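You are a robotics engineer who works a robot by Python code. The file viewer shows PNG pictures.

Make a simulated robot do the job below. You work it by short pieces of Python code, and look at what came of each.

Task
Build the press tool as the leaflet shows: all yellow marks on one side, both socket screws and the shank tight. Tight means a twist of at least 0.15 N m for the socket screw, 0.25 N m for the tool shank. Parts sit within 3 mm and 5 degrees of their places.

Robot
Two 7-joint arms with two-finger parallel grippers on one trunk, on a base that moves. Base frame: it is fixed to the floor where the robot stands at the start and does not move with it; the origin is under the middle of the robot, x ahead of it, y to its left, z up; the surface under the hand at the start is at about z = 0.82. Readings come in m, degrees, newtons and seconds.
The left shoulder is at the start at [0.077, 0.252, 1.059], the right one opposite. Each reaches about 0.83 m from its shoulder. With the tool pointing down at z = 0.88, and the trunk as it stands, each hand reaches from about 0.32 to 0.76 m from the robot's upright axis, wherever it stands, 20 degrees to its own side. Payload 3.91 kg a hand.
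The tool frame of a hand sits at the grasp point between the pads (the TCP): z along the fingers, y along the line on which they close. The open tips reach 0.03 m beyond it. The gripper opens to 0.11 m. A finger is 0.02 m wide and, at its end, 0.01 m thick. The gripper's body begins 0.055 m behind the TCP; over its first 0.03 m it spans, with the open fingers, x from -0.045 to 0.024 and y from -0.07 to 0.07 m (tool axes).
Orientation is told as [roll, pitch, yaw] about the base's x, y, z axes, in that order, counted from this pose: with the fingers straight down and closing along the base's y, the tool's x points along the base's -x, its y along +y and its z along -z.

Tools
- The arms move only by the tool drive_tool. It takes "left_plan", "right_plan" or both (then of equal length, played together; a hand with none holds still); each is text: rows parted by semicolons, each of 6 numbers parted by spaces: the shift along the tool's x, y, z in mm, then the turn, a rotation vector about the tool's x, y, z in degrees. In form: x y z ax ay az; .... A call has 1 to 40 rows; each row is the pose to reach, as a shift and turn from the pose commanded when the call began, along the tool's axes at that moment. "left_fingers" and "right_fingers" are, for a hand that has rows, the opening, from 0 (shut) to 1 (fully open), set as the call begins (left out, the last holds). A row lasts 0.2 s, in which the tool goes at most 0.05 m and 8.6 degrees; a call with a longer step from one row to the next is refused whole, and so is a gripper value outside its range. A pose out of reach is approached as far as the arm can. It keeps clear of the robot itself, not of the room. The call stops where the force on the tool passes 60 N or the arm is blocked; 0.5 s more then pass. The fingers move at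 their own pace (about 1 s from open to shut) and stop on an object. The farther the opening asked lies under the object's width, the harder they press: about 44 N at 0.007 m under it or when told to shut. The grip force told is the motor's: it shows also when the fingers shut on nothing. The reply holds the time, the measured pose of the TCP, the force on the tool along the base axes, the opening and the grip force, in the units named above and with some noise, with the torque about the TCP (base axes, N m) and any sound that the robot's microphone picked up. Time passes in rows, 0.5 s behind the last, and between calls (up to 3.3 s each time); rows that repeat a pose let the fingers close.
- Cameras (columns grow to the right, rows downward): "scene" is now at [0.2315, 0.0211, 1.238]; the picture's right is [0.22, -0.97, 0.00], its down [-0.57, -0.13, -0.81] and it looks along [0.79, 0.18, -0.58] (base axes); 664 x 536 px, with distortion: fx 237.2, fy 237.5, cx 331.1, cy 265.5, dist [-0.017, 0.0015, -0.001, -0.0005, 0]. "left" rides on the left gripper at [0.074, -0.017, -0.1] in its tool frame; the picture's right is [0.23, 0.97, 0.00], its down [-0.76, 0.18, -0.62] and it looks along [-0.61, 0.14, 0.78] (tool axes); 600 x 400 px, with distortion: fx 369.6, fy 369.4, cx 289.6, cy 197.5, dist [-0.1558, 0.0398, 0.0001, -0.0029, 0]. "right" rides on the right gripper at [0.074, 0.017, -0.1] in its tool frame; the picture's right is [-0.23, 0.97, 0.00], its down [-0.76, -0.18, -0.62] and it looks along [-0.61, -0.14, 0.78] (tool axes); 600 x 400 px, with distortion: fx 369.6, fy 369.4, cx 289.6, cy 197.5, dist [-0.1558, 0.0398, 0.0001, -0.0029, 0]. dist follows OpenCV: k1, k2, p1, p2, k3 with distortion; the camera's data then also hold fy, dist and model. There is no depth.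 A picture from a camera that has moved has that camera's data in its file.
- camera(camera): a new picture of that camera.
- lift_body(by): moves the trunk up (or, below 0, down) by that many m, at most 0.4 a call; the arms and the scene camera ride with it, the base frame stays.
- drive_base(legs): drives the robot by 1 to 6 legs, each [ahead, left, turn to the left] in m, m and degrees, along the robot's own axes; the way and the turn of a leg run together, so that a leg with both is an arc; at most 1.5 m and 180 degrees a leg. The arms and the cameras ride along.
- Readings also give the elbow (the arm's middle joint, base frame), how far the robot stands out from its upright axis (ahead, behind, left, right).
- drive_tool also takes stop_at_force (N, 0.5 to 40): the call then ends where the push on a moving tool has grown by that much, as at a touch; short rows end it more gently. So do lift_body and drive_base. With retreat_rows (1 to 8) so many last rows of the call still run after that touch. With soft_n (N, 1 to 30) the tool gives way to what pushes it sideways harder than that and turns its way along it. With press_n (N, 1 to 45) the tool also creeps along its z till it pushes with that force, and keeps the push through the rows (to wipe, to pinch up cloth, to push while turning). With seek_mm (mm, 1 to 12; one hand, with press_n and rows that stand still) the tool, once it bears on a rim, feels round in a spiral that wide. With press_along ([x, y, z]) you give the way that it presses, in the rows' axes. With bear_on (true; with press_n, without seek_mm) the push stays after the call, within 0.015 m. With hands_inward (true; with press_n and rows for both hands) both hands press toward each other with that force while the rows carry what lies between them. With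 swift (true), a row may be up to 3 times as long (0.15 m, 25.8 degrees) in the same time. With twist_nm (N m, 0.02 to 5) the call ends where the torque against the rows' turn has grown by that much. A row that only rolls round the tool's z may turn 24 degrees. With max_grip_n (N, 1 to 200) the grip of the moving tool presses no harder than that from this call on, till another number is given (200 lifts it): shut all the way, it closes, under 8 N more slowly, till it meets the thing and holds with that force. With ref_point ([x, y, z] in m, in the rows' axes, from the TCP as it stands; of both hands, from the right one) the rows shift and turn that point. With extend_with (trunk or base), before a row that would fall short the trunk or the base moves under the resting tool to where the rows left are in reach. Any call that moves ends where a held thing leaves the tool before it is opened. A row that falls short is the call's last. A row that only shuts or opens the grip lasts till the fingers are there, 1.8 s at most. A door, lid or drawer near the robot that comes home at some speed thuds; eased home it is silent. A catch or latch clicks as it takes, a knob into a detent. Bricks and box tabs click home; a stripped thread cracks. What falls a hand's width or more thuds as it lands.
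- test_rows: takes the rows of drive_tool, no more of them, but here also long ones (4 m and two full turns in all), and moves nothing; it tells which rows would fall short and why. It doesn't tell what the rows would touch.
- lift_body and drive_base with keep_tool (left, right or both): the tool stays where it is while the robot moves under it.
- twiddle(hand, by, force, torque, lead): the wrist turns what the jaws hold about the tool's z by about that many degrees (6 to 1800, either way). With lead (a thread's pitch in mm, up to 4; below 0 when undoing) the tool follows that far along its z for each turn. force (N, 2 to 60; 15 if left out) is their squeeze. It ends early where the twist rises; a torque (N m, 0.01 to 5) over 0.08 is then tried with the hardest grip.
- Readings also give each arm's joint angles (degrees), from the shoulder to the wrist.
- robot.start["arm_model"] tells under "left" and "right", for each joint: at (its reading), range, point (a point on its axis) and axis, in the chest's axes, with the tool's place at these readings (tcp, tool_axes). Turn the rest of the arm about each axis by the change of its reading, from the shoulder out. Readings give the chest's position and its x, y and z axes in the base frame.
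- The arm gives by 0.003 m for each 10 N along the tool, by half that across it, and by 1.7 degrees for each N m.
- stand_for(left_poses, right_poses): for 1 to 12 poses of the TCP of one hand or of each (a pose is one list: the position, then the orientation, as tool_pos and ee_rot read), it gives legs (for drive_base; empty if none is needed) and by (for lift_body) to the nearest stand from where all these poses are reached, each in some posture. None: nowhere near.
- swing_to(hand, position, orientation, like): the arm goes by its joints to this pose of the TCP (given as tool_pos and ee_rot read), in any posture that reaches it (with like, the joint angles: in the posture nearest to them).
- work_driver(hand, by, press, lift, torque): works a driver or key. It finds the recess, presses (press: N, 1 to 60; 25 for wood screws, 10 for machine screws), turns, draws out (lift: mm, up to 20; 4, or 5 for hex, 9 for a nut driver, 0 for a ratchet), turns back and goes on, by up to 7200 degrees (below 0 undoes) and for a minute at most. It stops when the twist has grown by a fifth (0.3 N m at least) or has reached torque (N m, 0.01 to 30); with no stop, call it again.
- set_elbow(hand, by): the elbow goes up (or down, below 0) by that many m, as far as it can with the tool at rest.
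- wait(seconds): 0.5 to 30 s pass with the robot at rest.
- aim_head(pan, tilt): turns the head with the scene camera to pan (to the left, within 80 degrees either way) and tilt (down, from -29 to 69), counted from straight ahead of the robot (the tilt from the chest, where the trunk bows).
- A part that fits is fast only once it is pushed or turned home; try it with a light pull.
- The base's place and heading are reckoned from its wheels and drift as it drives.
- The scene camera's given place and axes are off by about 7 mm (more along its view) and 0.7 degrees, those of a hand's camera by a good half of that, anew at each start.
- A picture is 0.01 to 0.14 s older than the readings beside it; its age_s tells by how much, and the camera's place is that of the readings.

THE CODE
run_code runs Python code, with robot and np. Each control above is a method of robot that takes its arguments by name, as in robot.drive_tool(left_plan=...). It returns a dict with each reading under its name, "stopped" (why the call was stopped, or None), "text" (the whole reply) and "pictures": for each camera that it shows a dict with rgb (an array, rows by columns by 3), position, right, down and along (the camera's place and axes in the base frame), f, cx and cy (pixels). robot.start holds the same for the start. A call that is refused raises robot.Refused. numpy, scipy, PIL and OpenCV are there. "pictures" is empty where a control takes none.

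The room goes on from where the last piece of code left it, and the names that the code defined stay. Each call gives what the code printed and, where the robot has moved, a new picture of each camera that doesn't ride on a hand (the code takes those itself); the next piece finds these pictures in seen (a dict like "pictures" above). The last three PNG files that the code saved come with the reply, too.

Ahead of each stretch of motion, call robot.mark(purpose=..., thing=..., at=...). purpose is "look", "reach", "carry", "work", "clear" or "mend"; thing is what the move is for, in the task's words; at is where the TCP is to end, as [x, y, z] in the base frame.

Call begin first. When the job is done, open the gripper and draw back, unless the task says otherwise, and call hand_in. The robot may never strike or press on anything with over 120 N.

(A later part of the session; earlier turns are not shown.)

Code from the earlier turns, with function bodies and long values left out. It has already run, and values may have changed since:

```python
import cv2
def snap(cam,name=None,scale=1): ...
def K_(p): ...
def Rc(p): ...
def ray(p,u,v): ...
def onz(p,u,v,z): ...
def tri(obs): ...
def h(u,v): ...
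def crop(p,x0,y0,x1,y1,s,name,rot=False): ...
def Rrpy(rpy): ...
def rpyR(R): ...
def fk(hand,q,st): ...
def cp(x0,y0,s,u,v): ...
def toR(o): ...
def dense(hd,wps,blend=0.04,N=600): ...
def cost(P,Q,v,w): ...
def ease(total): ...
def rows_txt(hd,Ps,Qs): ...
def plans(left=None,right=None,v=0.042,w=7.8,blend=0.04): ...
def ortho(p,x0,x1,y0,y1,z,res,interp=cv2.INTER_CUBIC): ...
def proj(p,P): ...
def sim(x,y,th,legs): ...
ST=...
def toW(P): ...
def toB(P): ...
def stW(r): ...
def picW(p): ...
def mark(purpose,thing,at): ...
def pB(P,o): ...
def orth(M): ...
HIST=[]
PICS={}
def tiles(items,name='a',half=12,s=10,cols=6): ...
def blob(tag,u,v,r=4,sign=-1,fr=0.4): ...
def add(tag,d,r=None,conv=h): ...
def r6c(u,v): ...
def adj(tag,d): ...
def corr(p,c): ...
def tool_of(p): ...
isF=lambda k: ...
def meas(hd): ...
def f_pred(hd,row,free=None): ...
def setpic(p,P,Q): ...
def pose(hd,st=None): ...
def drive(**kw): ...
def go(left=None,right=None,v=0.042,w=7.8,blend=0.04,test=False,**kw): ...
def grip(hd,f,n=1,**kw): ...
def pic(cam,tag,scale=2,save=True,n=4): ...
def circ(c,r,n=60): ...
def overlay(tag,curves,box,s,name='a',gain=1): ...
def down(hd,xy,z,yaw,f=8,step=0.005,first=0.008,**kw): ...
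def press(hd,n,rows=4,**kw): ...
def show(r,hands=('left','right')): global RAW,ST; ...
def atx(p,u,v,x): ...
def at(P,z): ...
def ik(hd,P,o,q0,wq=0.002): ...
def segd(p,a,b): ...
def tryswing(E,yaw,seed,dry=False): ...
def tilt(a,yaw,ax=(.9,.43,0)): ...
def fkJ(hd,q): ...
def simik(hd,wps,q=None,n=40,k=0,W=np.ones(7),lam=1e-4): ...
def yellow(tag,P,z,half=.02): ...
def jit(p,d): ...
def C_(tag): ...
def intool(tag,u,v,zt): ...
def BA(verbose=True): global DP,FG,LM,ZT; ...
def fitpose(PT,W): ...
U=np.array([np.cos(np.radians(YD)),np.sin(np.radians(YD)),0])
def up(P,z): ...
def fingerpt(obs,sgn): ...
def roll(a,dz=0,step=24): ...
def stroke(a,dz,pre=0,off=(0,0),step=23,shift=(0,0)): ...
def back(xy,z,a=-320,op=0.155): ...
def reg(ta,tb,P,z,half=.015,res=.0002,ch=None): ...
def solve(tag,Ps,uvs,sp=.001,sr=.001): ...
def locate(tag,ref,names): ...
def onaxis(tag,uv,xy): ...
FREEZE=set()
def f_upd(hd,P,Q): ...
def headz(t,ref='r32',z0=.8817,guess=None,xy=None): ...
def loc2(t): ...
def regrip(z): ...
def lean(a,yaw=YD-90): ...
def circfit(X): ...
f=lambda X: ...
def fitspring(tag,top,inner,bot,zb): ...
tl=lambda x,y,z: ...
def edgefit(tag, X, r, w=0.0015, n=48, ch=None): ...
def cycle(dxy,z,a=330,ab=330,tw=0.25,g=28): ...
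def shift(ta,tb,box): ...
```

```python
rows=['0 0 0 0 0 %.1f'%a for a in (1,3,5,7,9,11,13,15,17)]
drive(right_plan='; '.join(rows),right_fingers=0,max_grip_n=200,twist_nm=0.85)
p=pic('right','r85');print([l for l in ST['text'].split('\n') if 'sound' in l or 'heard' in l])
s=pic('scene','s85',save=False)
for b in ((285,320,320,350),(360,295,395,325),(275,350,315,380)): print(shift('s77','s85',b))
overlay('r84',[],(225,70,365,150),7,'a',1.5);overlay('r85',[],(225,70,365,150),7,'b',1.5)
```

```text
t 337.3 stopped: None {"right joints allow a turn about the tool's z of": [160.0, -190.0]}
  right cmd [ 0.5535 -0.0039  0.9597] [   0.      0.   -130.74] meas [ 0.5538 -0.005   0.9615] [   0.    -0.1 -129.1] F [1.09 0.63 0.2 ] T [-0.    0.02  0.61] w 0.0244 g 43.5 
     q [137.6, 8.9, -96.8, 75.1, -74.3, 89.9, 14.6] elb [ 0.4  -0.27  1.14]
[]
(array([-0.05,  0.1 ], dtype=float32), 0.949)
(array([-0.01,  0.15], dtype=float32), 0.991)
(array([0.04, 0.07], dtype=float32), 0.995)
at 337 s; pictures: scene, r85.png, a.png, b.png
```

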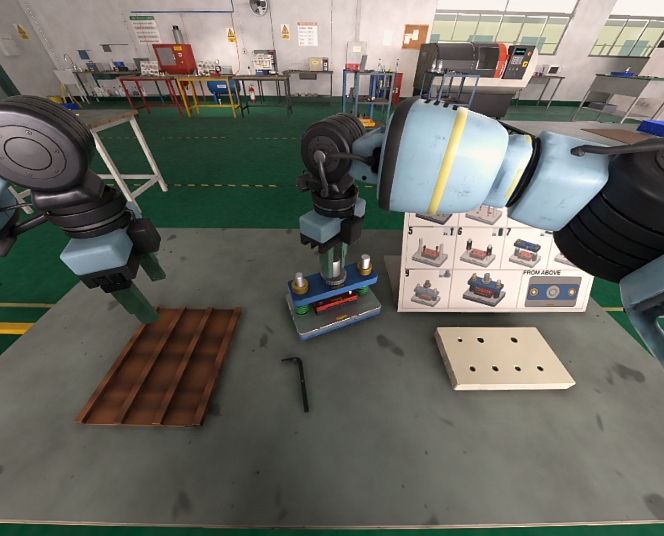

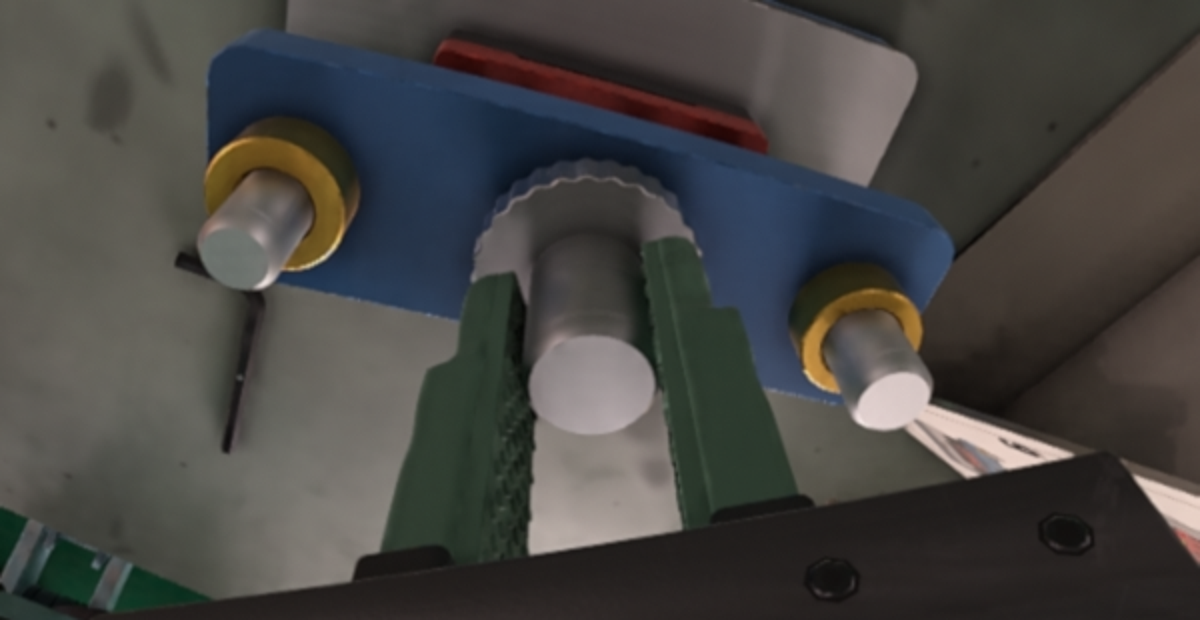

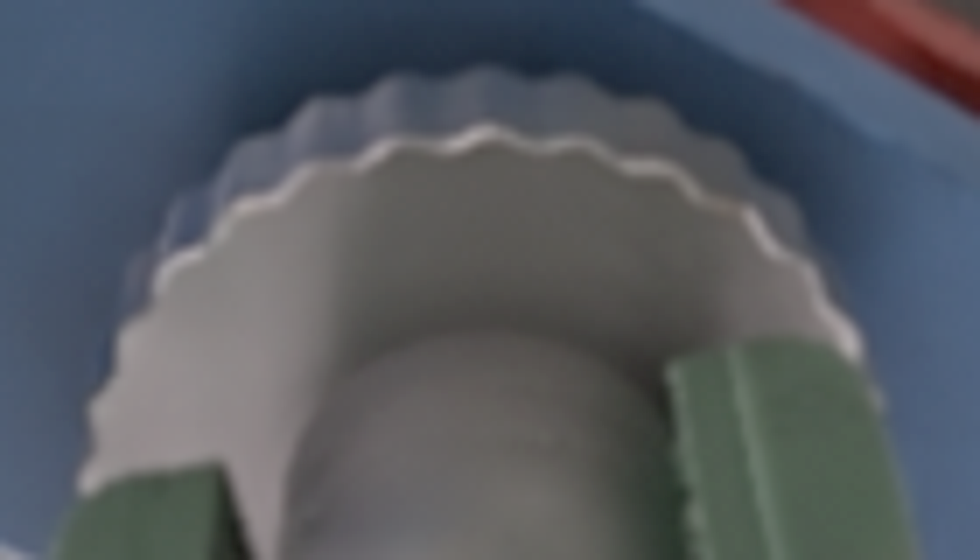

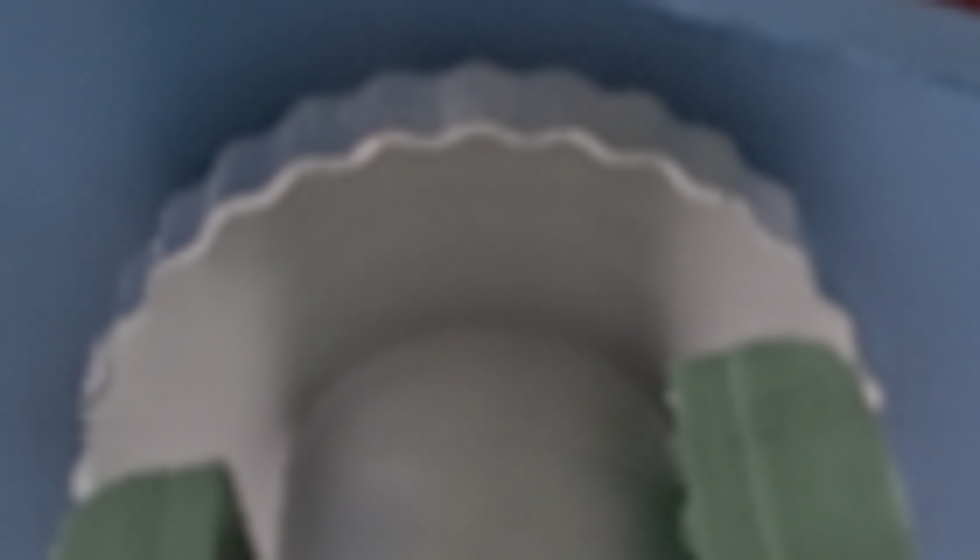

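```python
P,Q=pose('right');E=np.array([0.45,-0.20,1.03])
mark('clear','tool shank',E)
grip('right',0.45)
FREEZE.clear()
P,Q=pose('right')
wp=[(up(P,1.03),-130),(up(P-0.07*U,1.035),-118),(E,-90)]
go(right=wp,test=True,blend=0.025)
go(right=wp,blend=0.025)
s=pic('scene','s86',save=False);crop(s,275,230,395,350,8,'c');crop(s,395,160,625,320,6,'d')
```

```text
t 337.9 stopped: None {'right_mean force': array([ 0.07,  0.04, -0.11]), "right joints allow a turn about the tool's z of": [160.0, -190.0]}
  right cmd [ 0.5535 -0.0039  0.9597] [   0.      0.   -130.74] meas [ 0.5539 -0.0056  0.962 ] [   0.    -0.  -129.9] F [ 0.4  -0.19 -0.1 ] T [ 0.01 -0.04 -0.02] w 0.0494 g 0.0 
     q [137.6, 8.9, -96.9, 75.0, -74.3, 89.8, 15.5] elb [ 0.4  -0.27  1.14]
[10] every row is in reach
t 340.3 stopped: None {"right joints allow a turn about the tool's z of": [200.0, -150.0]}
  right cmd [ 0.4515 -0.202   1.0347] [  0.04  -0.08 -89.36] meas [ 0.4521 -0.2022  1.0334] [  0.2  -0.3 -89.4] F [-0.38 -0.71  0.4 ] T [ 0.02  0.   -0.01] w 0.0494 g 0.0 
     q [142.7, 45.8, -85.8, 111.2, -69.9, 102.2, -22.3] elb [ 0.32 -0.47  1.15]
at 340 s; pictures: scene, c.png, d.png
```

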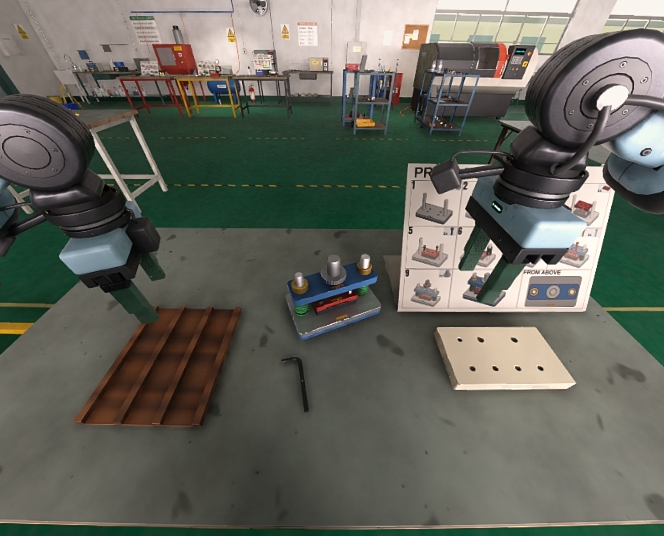

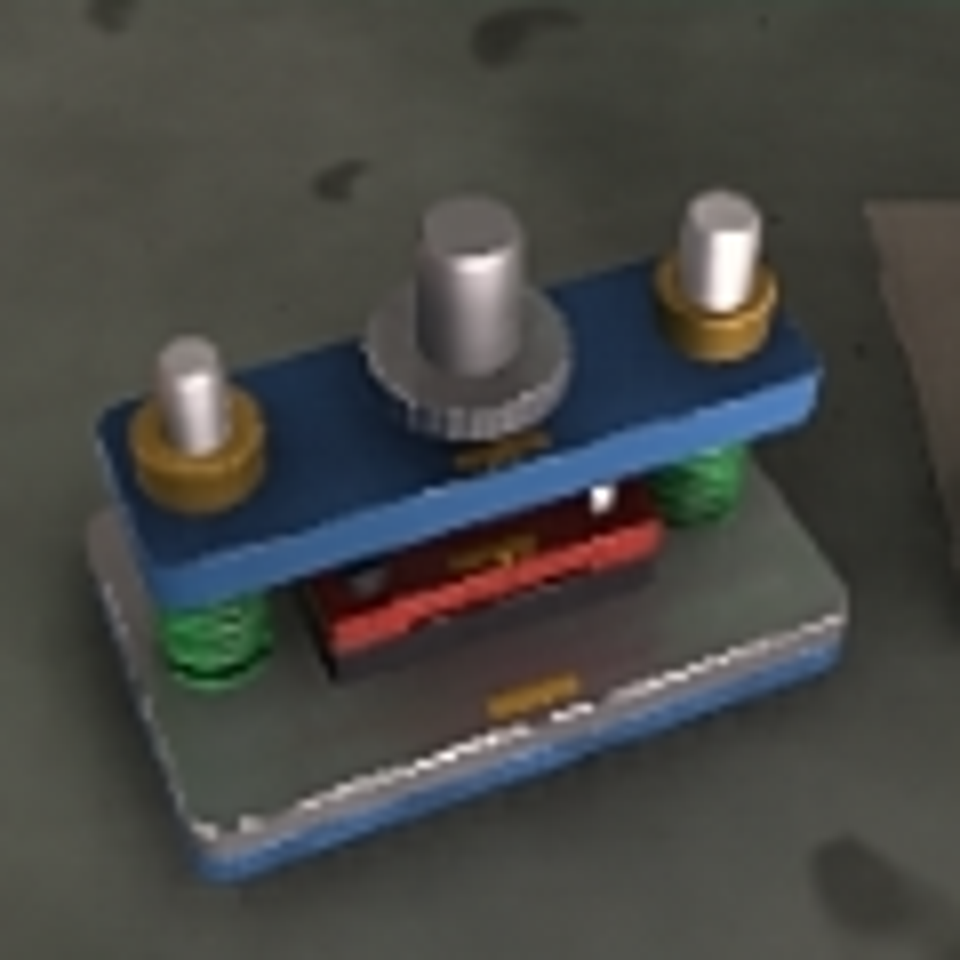

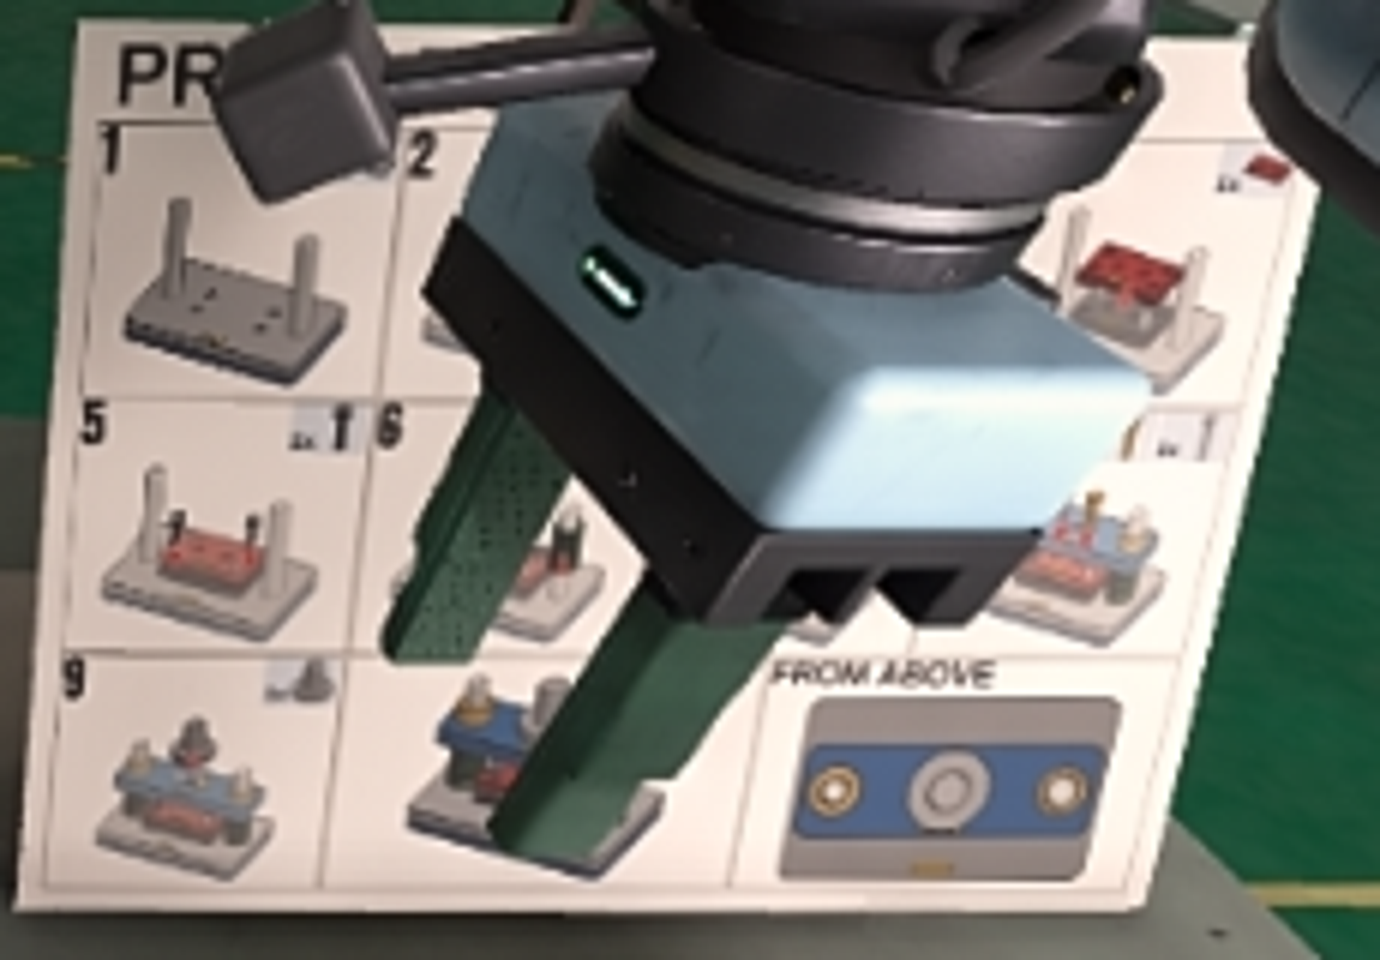

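Request:
hand_in()

```text
Handed in.
```

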